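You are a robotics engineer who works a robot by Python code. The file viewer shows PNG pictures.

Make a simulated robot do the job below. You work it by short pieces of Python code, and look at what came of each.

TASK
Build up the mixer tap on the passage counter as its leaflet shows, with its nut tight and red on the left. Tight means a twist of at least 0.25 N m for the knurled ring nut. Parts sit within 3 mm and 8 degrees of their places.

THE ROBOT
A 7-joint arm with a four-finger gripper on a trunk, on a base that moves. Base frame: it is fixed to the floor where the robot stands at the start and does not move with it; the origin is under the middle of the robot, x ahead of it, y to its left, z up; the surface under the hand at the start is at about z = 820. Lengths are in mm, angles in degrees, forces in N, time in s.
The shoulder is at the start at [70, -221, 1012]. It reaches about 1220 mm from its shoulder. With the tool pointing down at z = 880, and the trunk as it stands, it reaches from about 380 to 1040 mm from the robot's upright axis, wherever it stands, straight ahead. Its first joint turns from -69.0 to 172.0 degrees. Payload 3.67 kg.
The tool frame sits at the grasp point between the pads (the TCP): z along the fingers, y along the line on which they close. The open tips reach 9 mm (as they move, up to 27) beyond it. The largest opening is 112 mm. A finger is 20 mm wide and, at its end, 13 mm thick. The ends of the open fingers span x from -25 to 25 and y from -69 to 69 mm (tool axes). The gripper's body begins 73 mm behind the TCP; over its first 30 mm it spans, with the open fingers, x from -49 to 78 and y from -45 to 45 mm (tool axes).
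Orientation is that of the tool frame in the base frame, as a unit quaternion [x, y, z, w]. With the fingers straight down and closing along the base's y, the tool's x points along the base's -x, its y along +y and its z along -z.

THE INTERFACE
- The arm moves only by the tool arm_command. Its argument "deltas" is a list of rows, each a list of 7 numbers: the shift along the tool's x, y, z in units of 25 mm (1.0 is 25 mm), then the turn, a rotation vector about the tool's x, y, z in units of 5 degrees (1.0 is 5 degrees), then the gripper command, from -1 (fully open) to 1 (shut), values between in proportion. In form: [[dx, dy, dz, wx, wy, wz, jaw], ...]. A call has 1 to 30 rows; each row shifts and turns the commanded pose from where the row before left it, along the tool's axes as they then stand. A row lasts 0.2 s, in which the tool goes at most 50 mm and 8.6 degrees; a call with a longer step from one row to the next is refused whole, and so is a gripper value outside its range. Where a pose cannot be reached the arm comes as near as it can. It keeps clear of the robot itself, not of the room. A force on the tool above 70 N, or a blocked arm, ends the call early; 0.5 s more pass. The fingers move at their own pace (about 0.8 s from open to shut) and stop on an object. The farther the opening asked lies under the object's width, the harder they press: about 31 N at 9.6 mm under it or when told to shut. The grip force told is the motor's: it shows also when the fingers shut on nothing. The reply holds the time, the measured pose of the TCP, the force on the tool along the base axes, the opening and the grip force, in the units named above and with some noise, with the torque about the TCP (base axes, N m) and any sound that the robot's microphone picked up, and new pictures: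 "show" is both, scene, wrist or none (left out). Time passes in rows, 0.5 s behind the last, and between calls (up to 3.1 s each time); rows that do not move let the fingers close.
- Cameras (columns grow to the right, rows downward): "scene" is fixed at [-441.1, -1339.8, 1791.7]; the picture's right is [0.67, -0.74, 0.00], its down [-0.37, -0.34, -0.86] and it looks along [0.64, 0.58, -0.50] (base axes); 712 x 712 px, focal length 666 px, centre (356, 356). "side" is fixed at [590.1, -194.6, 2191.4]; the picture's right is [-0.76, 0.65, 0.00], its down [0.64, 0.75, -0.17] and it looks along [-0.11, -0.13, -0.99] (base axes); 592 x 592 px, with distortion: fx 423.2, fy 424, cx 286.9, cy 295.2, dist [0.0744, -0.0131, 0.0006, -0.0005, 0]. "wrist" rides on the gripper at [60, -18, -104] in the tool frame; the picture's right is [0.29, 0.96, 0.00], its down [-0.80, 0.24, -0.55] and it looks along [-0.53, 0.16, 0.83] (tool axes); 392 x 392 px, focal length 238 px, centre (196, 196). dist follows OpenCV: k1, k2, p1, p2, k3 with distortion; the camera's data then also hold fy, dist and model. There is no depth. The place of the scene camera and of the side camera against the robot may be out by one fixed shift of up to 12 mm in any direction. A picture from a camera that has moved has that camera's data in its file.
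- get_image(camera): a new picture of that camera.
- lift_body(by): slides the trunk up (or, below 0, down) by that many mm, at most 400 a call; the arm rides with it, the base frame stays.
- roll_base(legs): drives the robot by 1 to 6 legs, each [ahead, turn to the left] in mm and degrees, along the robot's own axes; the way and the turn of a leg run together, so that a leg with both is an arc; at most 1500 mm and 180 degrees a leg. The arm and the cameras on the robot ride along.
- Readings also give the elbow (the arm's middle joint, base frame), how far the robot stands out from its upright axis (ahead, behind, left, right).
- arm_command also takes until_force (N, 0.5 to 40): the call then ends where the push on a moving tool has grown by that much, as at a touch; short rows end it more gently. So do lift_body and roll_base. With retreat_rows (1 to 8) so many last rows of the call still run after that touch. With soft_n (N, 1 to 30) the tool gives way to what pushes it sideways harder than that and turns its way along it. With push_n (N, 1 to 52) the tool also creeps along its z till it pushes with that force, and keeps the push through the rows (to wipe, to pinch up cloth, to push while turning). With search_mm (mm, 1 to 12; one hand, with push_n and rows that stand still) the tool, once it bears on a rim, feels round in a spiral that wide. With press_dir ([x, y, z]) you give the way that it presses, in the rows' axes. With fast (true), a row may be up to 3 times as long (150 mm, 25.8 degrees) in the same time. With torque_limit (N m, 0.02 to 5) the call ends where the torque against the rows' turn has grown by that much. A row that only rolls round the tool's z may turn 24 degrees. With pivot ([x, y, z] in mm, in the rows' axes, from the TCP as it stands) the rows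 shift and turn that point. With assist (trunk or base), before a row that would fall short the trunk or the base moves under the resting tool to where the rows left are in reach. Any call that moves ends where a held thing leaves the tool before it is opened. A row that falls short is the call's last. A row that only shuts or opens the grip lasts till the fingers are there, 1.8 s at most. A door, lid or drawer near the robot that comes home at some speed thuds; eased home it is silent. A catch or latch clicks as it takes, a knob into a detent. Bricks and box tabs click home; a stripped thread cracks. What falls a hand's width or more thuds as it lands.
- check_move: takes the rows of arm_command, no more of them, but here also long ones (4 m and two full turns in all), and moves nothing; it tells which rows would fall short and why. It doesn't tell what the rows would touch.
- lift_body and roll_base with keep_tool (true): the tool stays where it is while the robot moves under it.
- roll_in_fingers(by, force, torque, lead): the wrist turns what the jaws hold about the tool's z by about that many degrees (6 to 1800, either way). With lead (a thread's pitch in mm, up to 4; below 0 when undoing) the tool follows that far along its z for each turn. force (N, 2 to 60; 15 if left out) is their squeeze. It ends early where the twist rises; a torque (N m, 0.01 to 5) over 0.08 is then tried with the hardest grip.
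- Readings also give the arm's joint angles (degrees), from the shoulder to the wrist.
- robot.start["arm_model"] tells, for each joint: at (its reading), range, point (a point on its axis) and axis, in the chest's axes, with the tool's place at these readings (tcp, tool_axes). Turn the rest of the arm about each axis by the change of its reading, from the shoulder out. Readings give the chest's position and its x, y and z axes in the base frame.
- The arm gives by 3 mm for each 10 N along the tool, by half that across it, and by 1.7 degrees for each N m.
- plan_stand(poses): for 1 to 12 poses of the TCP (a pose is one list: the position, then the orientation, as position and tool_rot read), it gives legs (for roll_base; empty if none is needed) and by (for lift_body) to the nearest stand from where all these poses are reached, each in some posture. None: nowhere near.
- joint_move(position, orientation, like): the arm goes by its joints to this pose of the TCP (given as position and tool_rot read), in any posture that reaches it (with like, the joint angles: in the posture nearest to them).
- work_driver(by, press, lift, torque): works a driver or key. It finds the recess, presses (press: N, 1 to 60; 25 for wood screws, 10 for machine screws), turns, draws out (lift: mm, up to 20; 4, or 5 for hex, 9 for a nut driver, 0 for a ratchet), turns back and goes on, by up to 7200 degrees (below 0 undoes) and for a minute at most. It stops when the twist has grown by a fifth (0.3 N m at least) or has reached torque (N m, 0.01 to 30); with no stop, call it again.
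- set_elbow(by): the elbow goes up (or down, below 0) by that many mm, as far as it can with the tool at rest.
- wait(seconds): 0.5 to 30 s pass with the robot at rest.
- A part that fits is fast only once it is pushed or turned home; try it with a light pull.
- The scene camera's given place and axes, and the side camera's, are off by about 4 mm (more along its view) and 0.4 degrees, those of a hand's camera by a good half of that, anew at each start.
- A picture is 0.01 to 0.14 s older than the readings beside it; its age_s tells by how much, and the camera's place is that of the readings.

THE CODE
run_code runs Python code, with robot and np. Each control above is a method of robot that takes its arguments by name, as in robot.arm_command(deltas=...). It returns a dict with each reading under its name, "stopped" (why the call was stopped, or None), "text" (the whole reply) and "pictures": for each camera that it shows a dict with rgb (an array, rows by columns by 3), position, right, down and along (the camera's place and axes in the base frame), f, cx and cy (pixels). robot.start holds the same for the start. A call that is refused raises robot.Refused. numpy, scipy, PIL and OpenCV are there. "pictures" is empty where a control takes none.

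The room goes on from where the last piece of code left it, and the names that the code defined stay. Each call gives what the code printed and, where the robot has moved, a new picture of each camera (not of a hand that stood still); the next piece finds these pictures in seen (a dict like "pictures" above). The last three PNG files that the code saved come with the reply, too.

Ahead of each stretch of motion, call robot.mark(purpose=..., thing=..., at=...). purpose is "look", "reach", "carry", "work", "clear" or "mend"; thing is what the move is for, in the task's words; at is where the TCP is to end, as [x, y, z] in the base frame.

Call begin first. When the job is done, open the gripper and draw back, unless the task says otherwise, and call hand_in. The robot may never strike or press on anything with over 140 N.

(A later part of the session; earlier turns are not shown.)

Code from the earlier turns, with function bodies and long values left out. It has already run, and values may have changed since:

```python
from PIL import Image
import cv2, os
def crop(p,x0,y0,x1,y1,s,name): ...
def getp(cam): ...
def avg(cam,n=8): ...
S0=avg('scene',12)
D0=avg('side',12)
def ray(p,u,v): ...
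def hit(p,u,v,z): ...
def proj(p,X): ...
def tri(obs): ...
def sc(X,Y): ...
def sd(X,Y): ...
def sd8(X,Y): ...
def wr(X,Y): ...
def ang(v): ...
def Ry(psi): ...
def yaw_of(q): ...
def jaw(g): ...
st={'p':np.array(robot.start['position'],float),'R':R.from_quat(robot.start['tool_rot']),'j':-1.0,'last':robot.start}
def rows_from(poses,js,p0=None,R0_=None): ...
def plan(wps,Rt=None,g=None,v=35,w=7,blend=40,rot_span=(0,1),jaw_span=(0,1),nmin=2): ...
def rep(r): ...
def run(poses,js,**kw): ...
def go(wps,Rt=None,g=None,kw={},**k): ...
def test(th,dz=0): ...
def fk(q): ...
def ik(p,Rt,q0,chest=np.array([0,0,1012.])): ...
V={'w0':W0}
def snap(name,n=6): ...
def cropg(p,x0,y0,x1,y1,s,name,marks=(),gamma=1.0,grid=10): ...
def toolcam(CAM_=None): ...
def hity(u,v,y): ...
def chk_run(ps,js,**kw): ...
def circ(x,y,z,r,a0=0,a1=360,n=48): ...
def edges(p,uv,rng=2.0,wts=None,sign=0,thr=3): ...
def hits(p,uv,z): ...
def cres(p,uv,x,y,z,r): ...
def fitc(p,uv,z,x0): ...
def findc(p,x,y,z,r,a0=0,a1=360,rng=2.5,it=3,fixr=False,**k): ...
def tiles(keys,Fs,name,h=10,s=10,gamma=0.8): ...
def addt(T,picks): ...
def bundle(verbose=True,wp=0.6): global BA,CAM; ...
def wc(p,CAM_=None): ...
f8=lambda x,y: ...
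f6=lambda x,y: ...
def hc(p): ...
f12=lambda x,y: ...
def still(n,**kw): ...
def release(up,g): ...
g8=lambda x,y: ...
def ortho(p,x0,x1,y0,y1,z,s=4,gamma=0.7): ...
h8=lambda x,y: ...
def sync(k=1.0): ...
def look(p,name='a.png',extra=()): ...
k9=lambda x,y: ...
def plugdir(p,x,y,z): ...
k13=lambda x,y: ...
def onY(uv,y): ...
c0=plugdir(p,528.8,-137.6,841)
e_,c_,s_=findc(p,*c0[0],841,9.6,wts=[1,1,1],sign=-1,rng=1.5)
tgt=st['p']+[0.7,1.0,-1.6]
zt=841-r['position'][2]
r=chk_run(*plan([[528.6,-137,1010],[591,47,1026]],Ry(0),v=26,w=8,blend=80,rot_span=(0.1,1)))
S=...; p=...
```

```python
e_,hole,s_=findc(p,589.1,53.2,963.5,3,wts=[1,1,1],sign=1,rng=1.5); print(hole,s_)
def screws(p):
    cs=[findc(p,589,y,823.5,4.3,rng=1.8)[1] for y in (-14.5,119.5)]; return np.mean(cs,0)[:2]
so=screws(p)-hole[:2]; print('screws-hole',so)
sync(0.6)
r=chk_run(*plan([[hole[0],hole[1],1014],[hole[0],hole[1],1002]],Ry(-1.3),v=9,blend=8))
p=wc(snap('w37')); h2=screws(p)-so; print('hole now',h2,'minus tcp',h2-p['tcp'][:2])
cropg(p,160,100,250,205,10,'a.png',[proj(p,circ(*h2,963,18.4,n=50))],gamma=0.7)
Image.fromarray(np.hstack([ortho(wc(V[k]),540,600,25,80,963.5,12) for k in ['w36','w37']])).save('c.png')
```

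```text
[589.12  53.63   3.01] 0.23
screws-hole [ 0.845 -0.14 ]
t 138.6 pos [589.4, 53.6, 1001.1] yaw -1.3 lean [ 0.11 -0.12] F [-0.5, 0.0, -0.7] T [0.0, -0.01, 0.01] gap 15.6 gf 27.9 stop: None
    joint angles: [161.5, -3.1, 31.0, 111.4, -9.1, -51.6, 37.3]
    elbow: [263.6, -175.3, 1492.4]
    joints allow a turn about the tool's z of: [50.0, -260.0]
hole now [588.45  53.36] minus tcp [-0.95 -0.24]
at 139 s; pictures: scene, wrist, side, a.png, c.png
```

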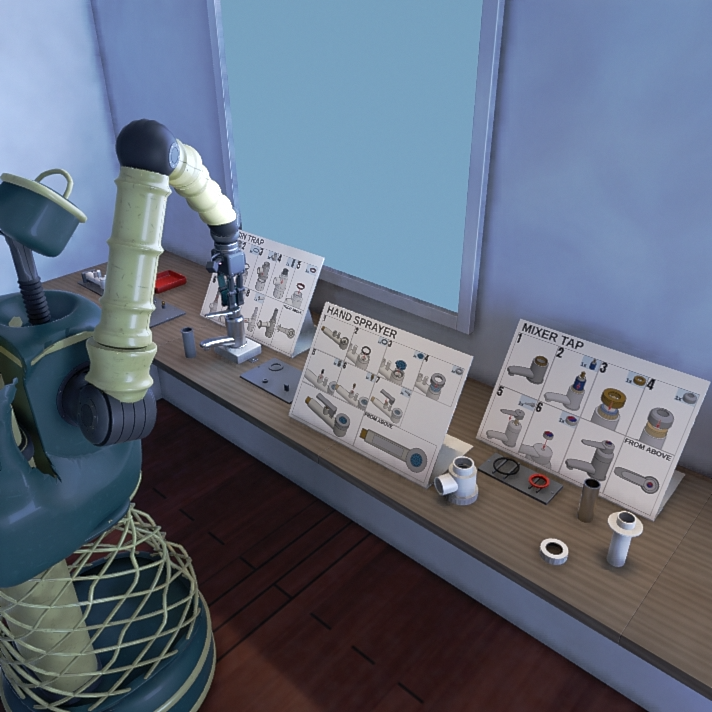

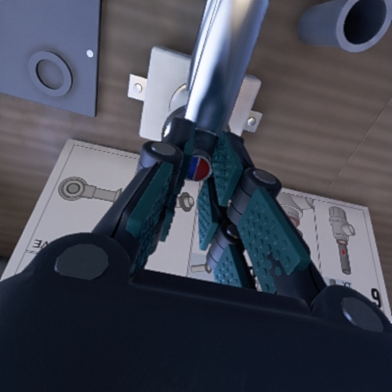

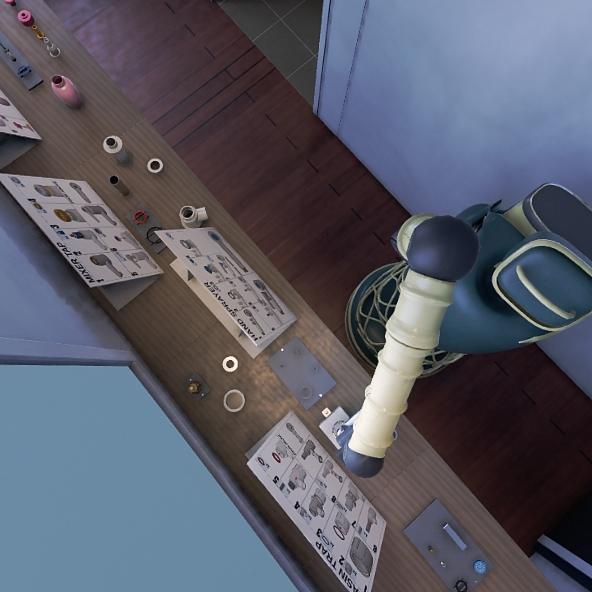

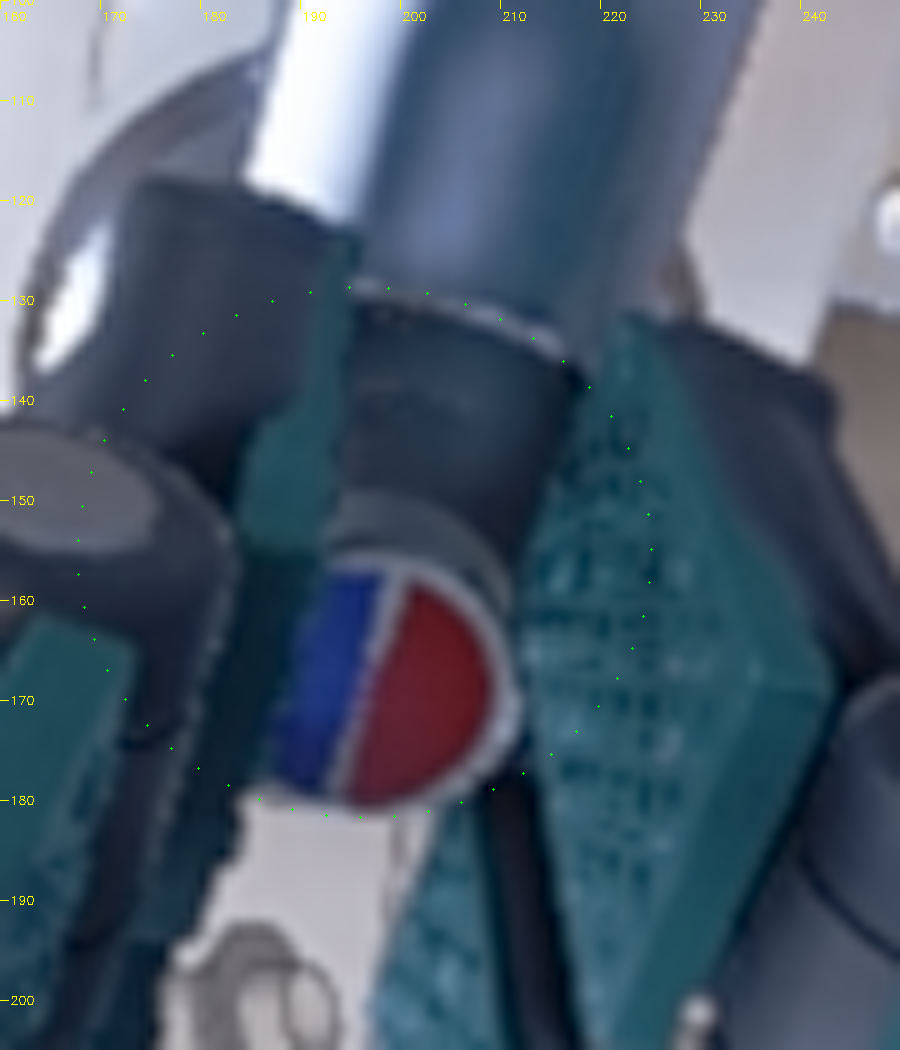

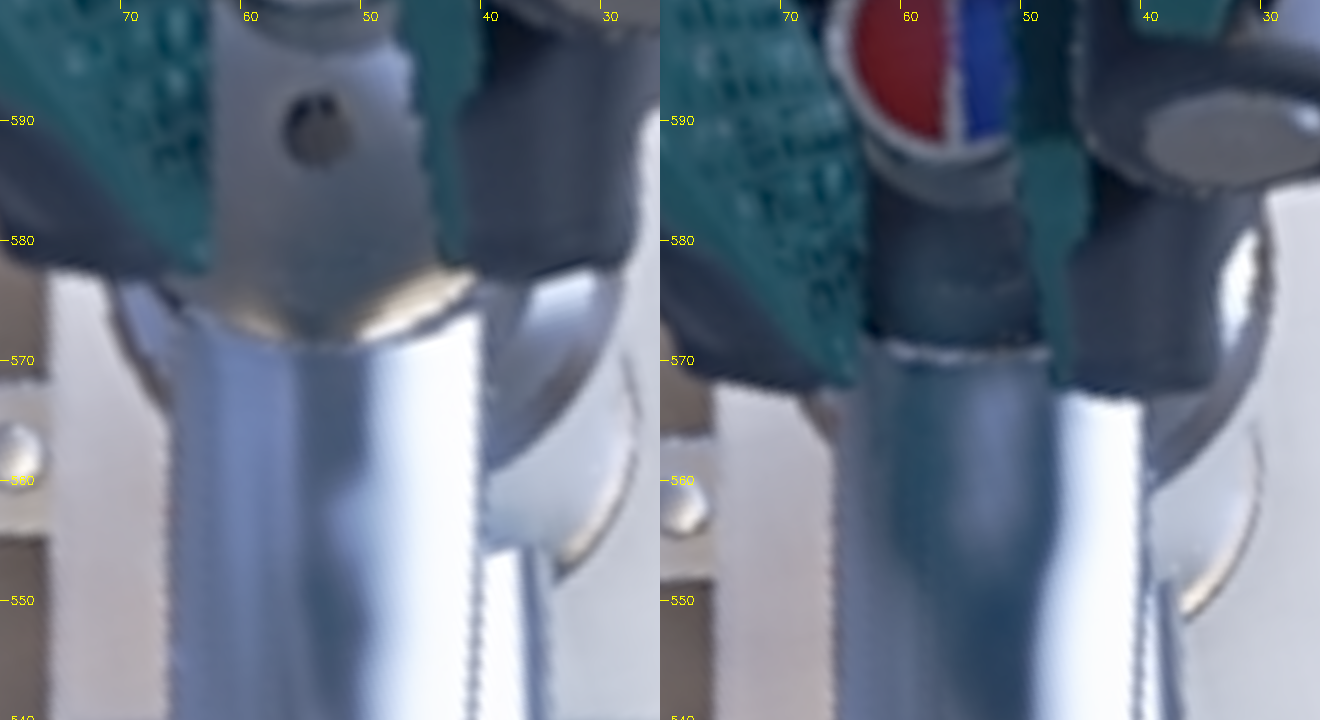

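```python
sync()
q=st['p'][:2]+[-0.75,-0.45]
ps=[(np.r_[q,z],st['R']) for z in np.r_[1000.5,np.arange(999.3,988,-1.3)]]
r=run(ps,[st['j']]*len(ps),until_force=4)
p=wc(snap('w38'))
Image.fromarray(np.hstack([ortho(wc(V[k]),540,600,25,80,963.5,12) for k in ['w36','w38']])).save('c.png')
Image.fromarray(np.hstack([ortho(hc(V[k]),-16,16,-16,16,-23.4,20) for k in ['w37','w38']])).save('a.png')
S=avg('scene',6); cropg(S,205,280,265,335,16,'b.png',gamma=0.7)
```

```text
t 140.7 pos [589.1, 52.6, 994.5] yaw -1.3 lean [ 0.11 -0.12] F [0.3, 0.1, 1.0] T [0.02, 0.01, 0.01] gap 15.6 gf 28.3 stop: stopped in row 8: the force on the tool changed by as much as was asked; the commanded pose now lies on the row's line, as far along as the tool got
    joint angles: [161.3, -3.3, 30.9, 111.8, -9.1, -50.8, 37.3]
    elbow: [268.1, -172.1, 1491.6]
    joints allow a turn about the tool's z of: [40.0, -260.0]
    stopped in row 8: the force on the tool changed by as much as was asked; the commanded pose now lies on the row's line, as far along as the tool got
at 141 s; pictures: scene, wrist, side, c.png, a.png, b.png
```

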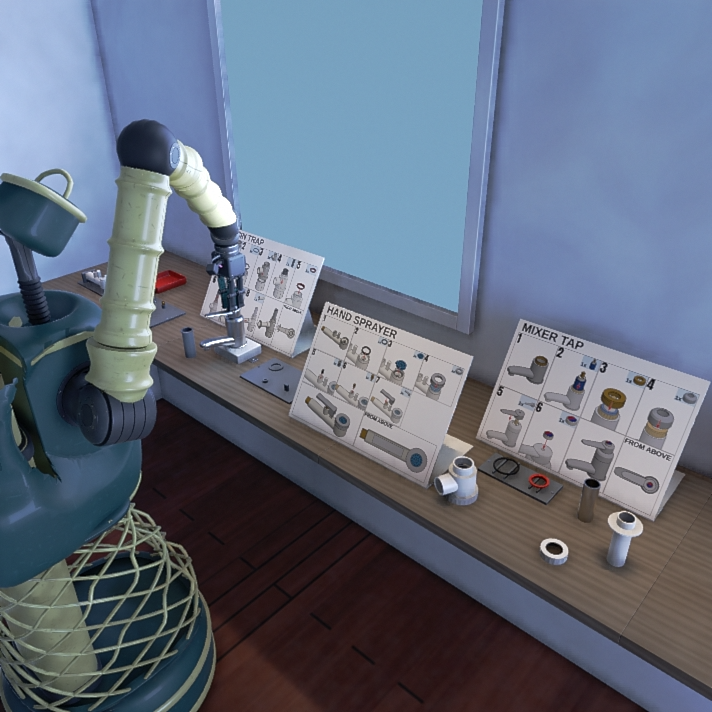

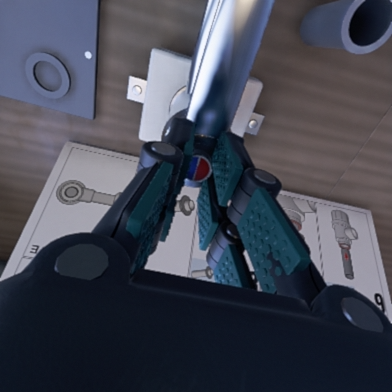

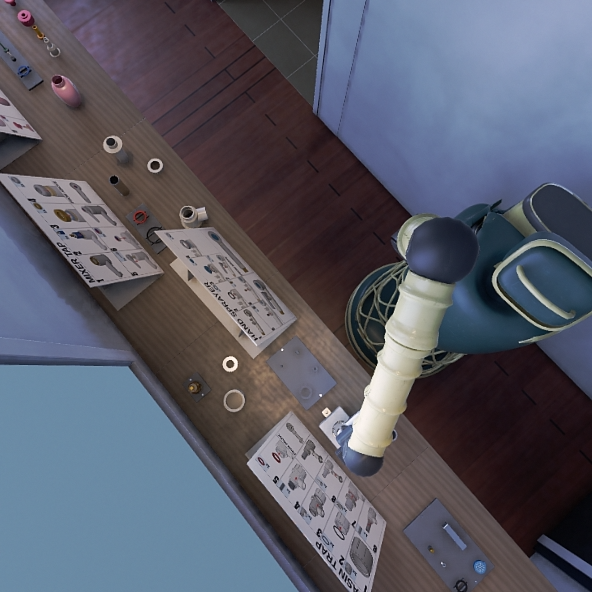

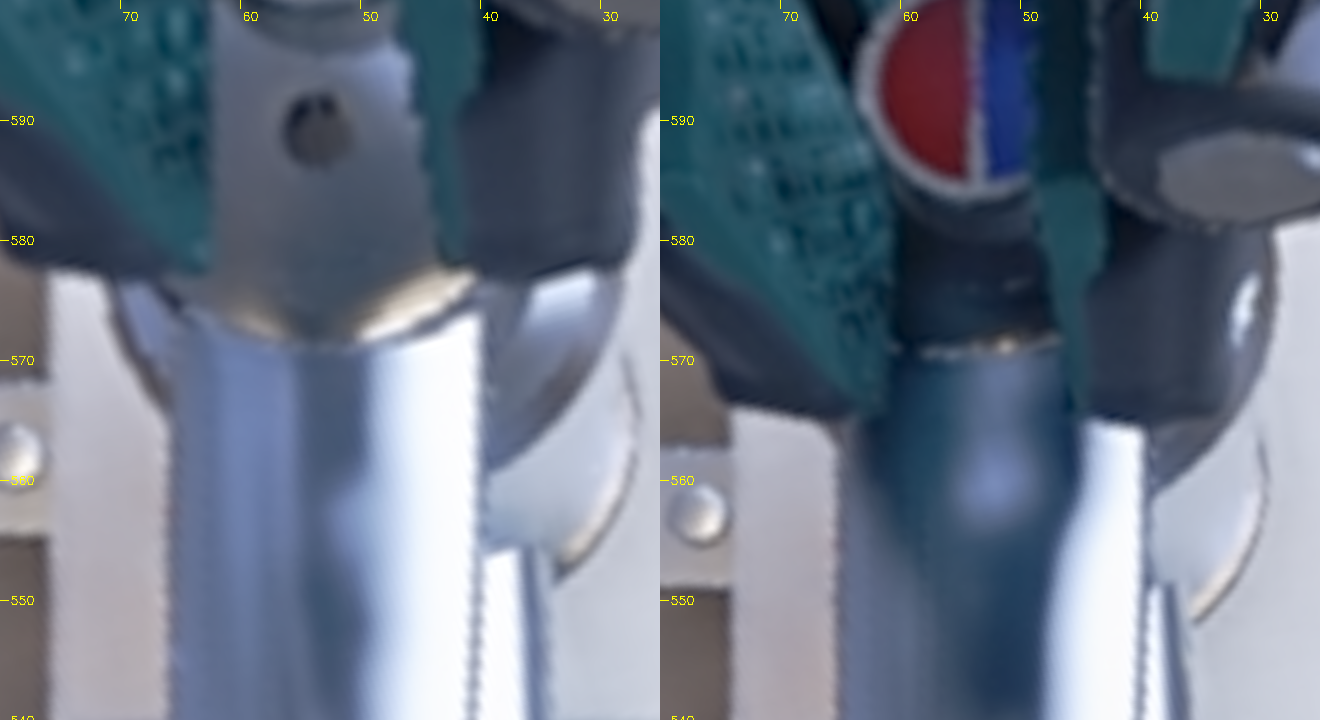

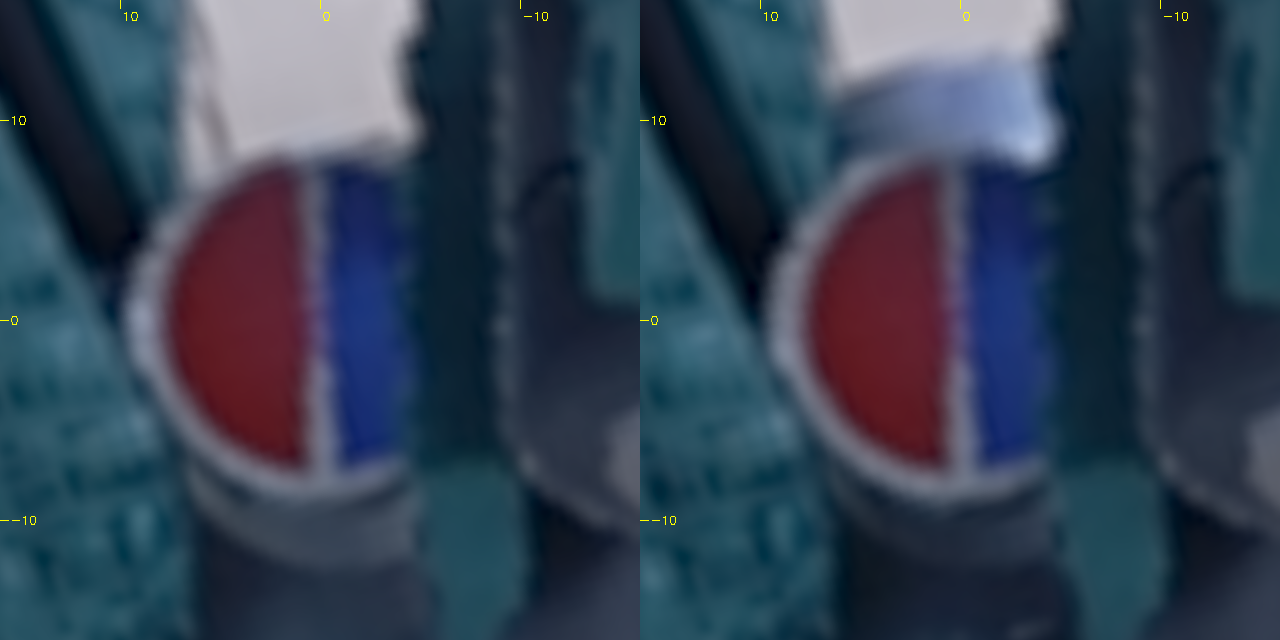

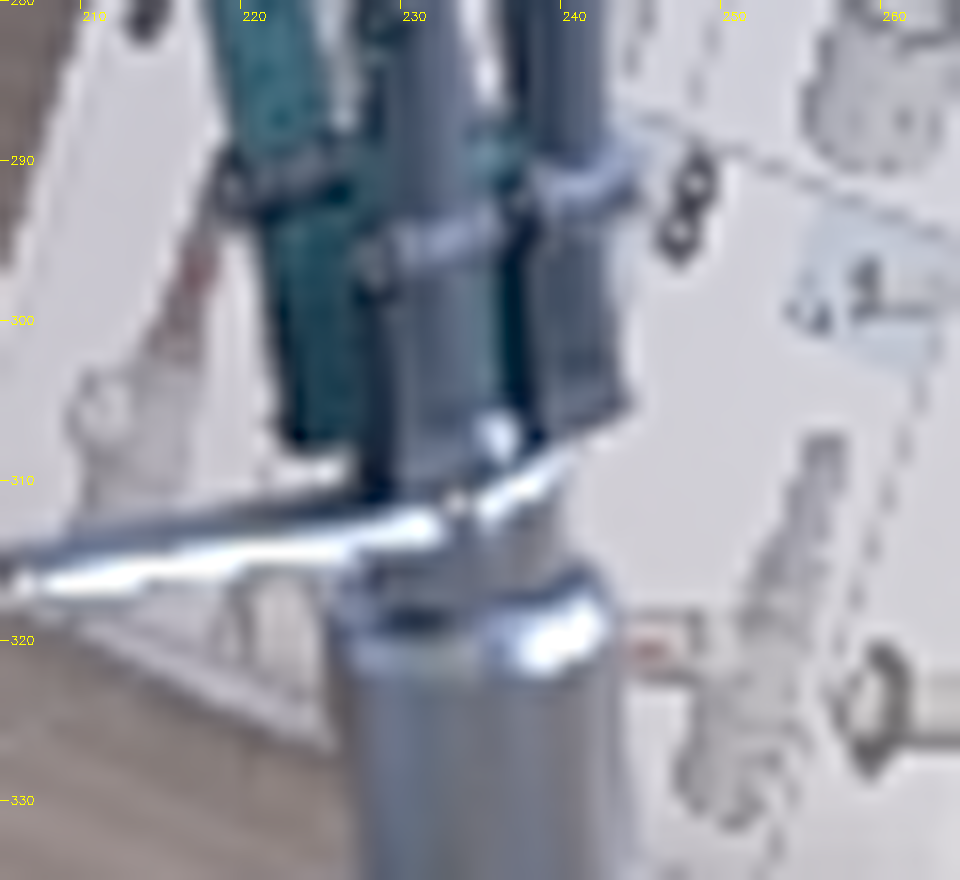

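```python
robot.mark(purpose='work',thing='red and blue plug',at=[589,52.8,992.5])
r=still(6,push_n=12)
p=wc(snap('w39'))
Image.fromarray(np.hstack([ortho(hc(V[k]),-24,20,-16,16,-23.4,20) for k in ['w38','w39']])).save('a.png')
S=avg('scene',6); cropg(S,205,280,265,335,16,'b.png',gamma=0.7)
```

```text
t 142.1 pos [588.2, 53.0, 993.3] yaw -1.3 lean [ 0.23 -0.12] F [-0.3, -0.9, 13.3] T [0.01, 0.06, 0.01] gap 15.6 gf 28.5 stop: None
    mean force: [-0.79, 0.07, 10.02]
    joint angles: [161.2, -3.3, 30.8, 111.9, -9.1, -50.5, 37.3]
    elbow: [264.9, -171.8, 1491.5]
    joints allow a turn about the tool's z of: [50.0, -260.0]
    heard: snap
at 142 s; pictures: scene, wrist, side, a.png, b.png
```

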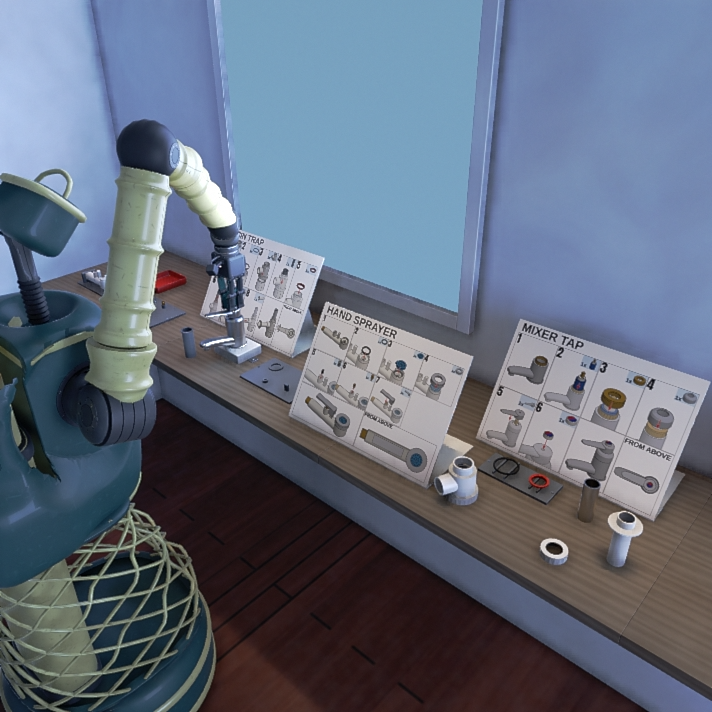

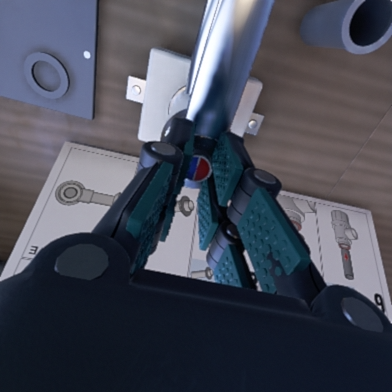

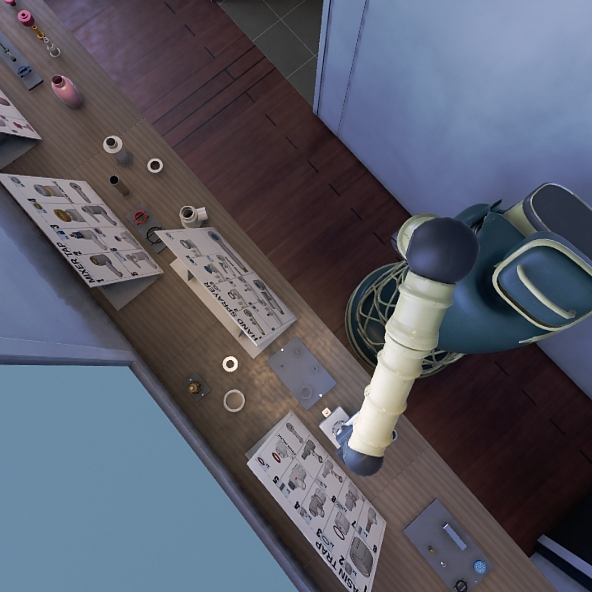

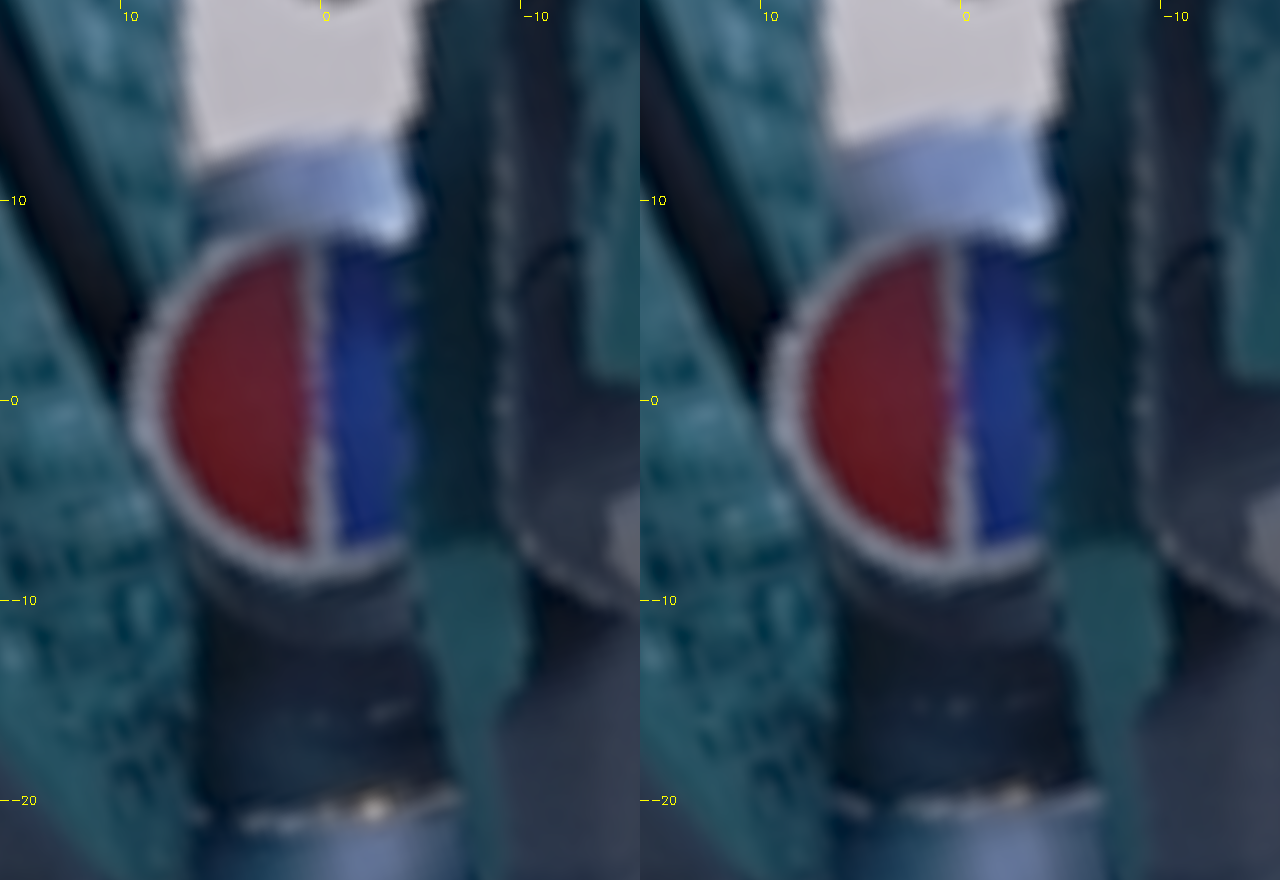

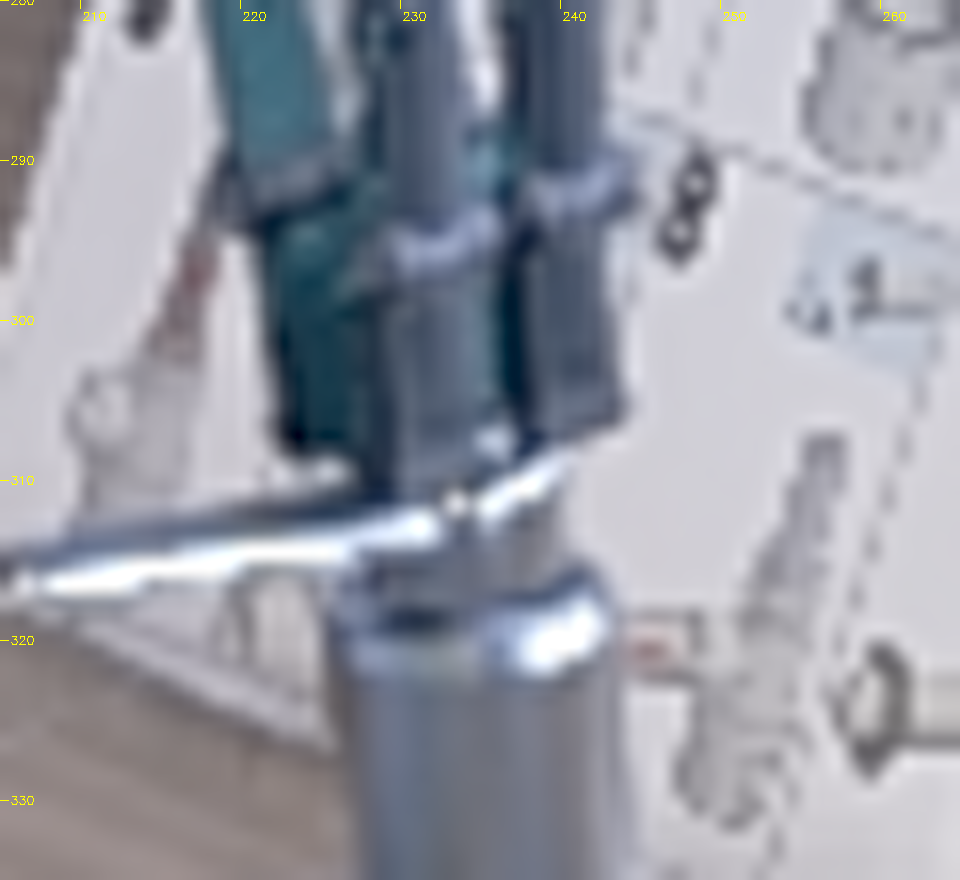

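```python
j=st['j']
r=robot.arm_command(deltas=[[0,0,-3.2/25,0,0,0,j],[0,0,-2.6/25,0,0,0,j]]+[[0,0,0,0,0,0,j]]*3); rep(r); sync()
p=wc(snap('w40'))
Image.fromarray(np.hstack([ortho(hc(V[k]),-24,20,-16,16,-23.4,20) for k in ['w39','w40']])).save('a.png')
```

```text
t 143.2 pos [588.2, 53.0, 993.3] yaw -1.3 lean [ 0.11 -0.12] F [-0.5, 1.0, -2.7] T [0.09, 0.02, 0.01] gap 15.6 gf 28.2 stop: None
    mean force: [-0.64, 0.5, -2.27]
    joint angles: [161.2, -3.3, 30.8, 111.9, -9.0, -50.6, 37.3]
    elbow: [265.8, -172.4, 1493.8]
    joints allow a turn about the tool's z of: [40.0, -260.0]
at 143 s; pictures: scene, wrist, side, a.png
```

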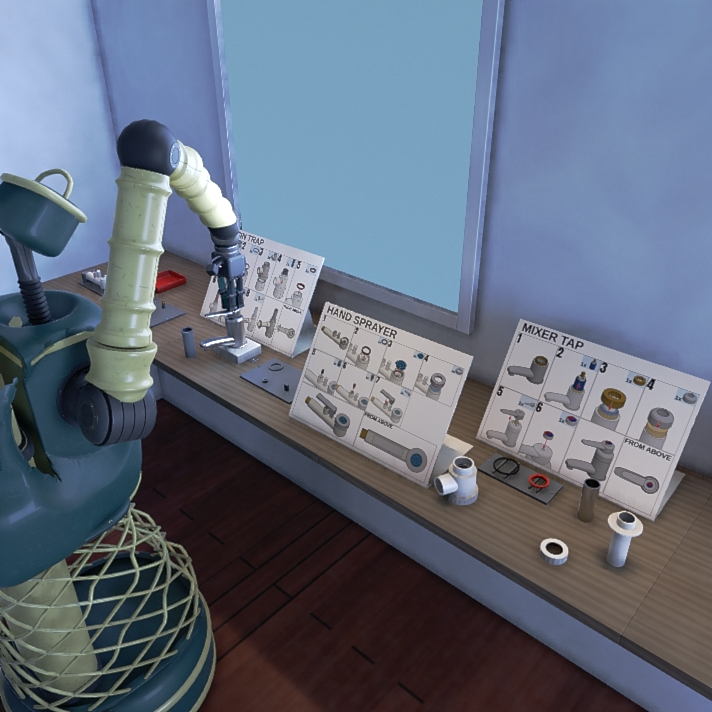

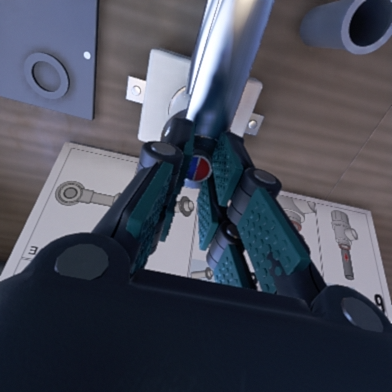

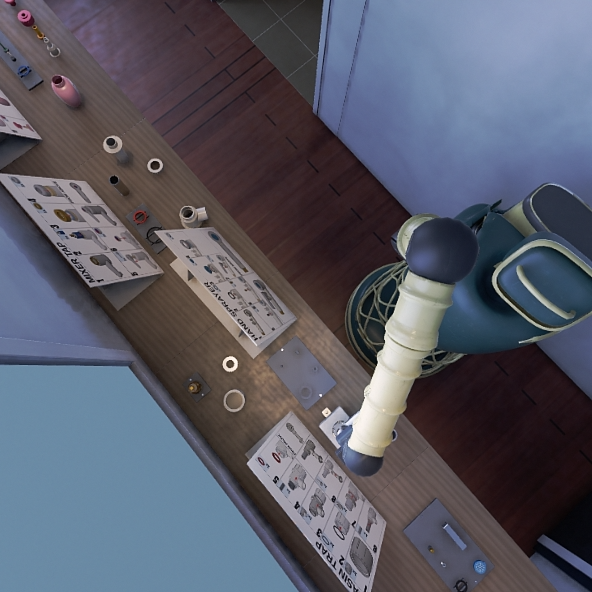

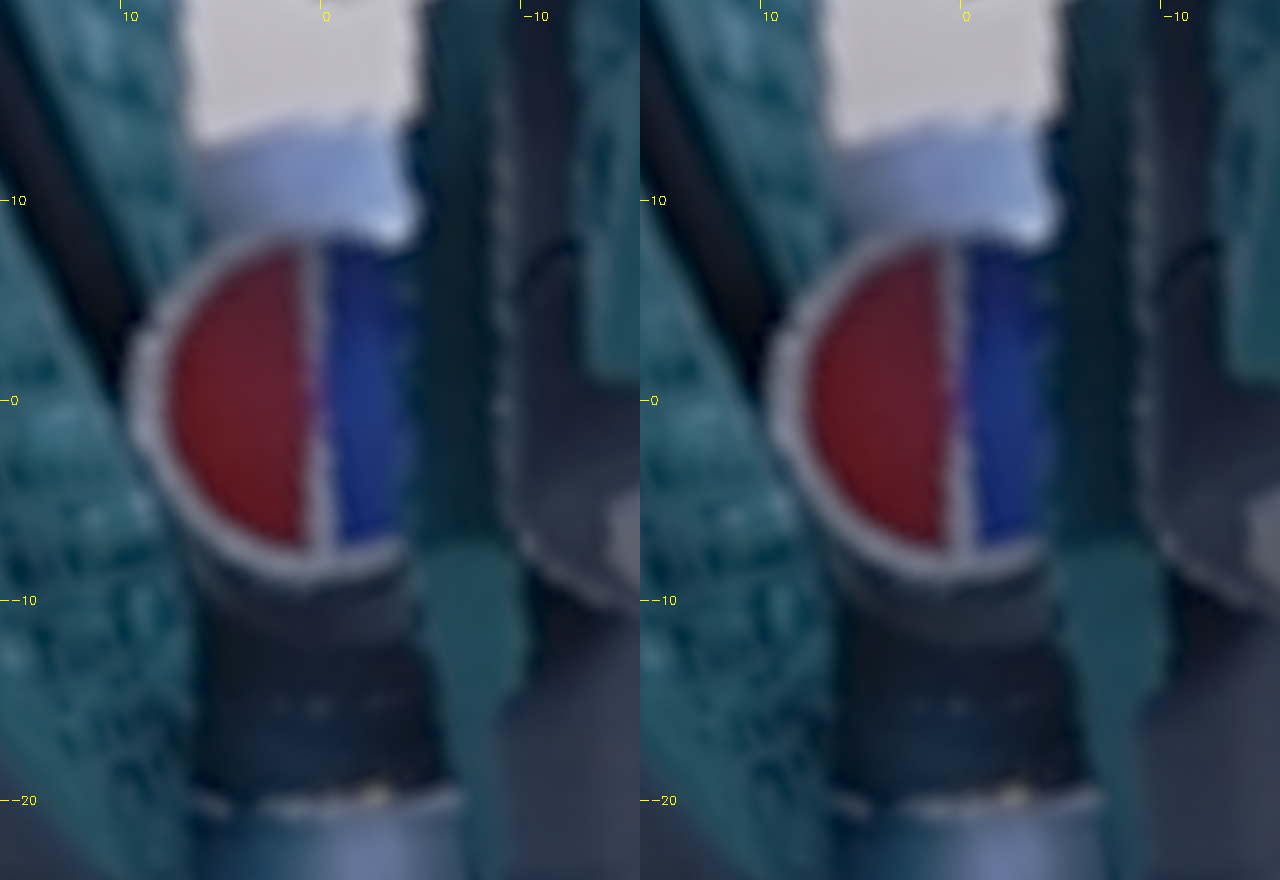

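```python
robot.mark(purpose='clear',thing='mixer tap',at=[615,45,1095])
r=run([(st['p'],st['R'])],[jaw(30)]); sync()
r=chk_run(*plan([[588.2,53,1035],[615,45,1095]],Ry(0),g=112,v=22,blend=25,jaw_span=(0.05,1)))
p=wc(snap('w41')); print(plugdir(p,589,53,969.7))
Image.fromarray(ortho(p,470,630,0,105,967,7,gamma=0.85)).save('a.png')
S=avg('scene',8); D=avg('side',6)
cropg(S,175,280,295,380,10,'b.png',gamma=0.85)
df=lambda A,B:np.clip(np.abs(A['rgbf']/A['rgbf'].mean()-B['rgbf']/B['rgbf'].mean())*250,0,255).astype(np.uint8)
Image.fromarray(np.hstack([df(S,S0),cv2.resize(df(D,D0),(712,712))])).save('c.png')
```

```text
t 143.8 pos [589.4, 52.5, 994.3] yaw -1.3 lean [ 0.11 -0.12] F [0.3, 0.5, -0.4] T [-0.01, -0.01, -0.01] gap 29.7 gf 0.1 stop: None
    mean force: [-0.77, 0.42, -0.64]
    joint angles: [161.2, -3.2, 30.8, 111.9, -9.0, -50.7, 37.2]
    elbow: [265.8, -172.4, 1493.8]
    joints allow a turn about the tool's z of: [40.0, -260.0]
t 145.7 pos [615.1, 45.3, 1095.2] yaw 0.1 lean [0.34 0.23] F [-0.2, -1.5, -0.8] T [-0.01, 0.01, -0.02] gap 112.3 gf 0.1 stop: None
    joint angles: [164.1, -0.4, 30.9, 103.4, -8.7, -62.6, 33.9]
    elbow: [241.2, -200.5, 1503.5]
    joints allow a turn about the tool's z of: [150.0, -250.0]
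(array([589.85,  53.13]), 92.2, 6842, 6374)
at 146 s; pictures: scene, wrist, side, a.png, b.png, c.png
```

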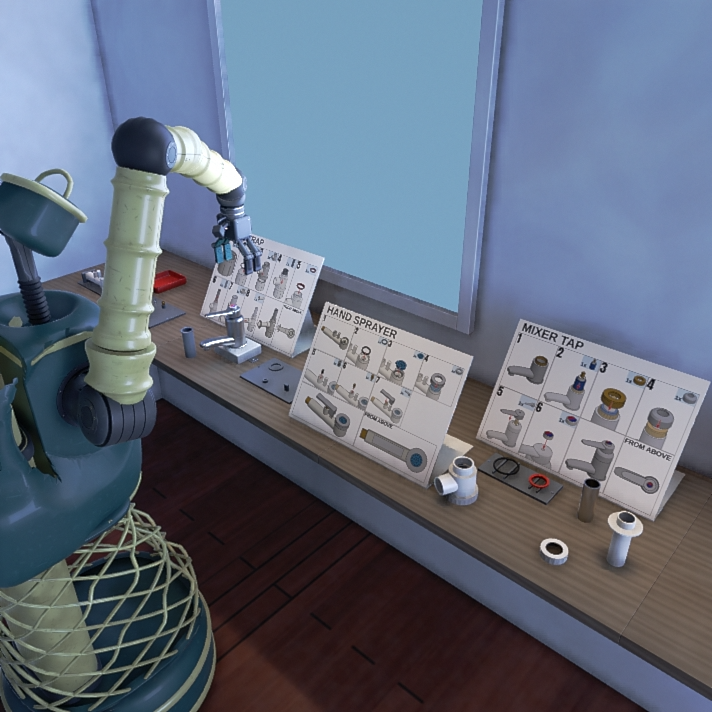

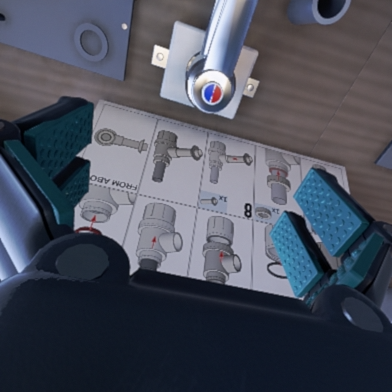

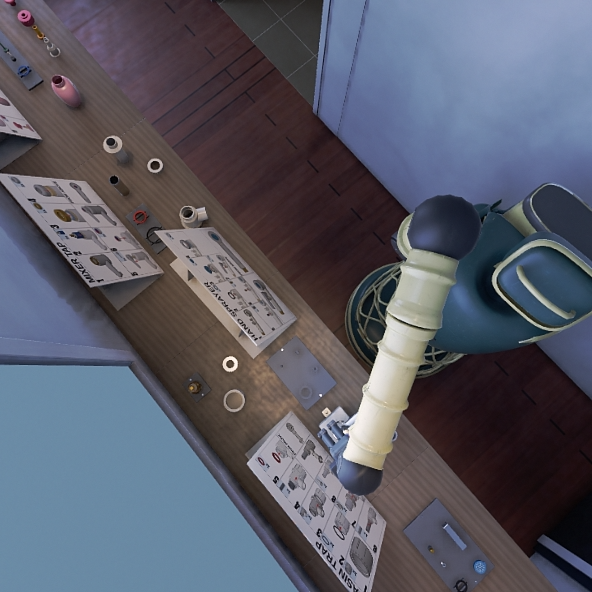

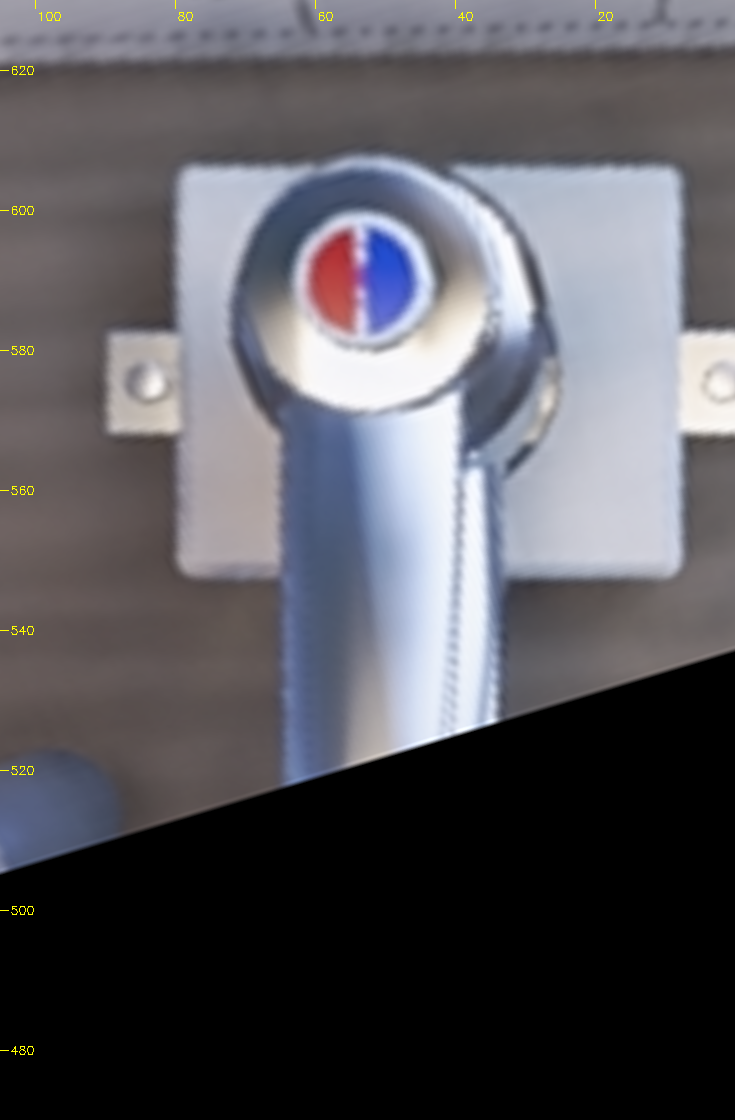

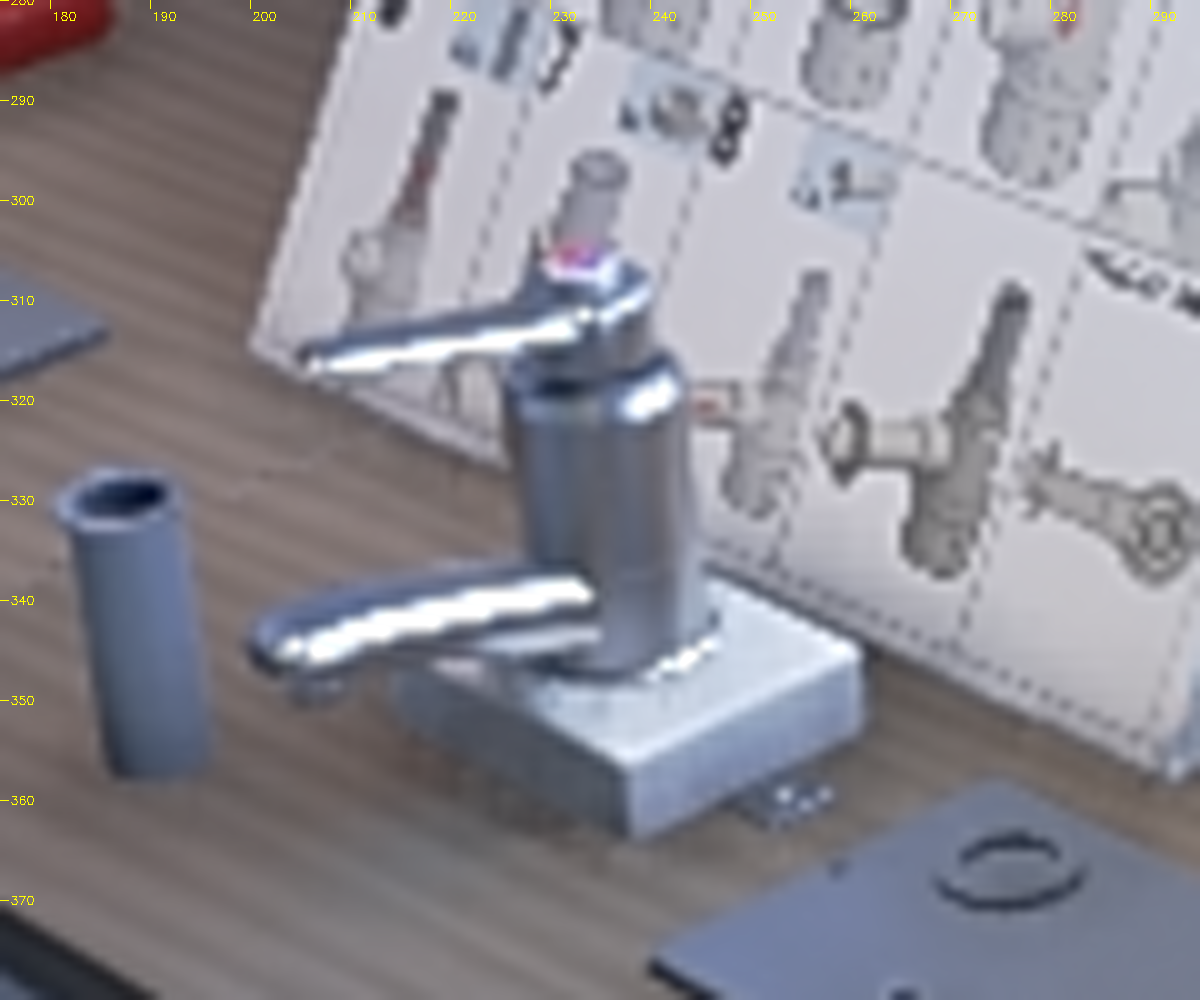

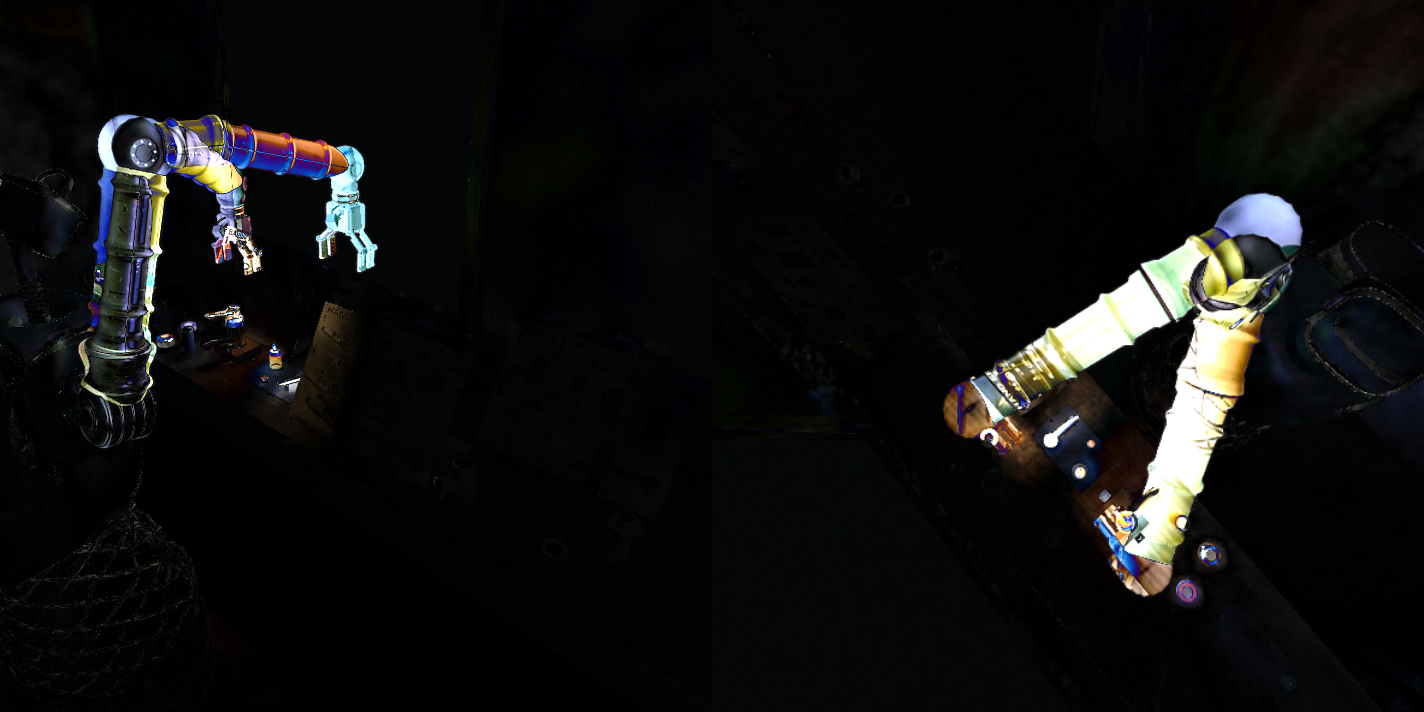

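Request:
hand_in()

```text
Handed in.
```

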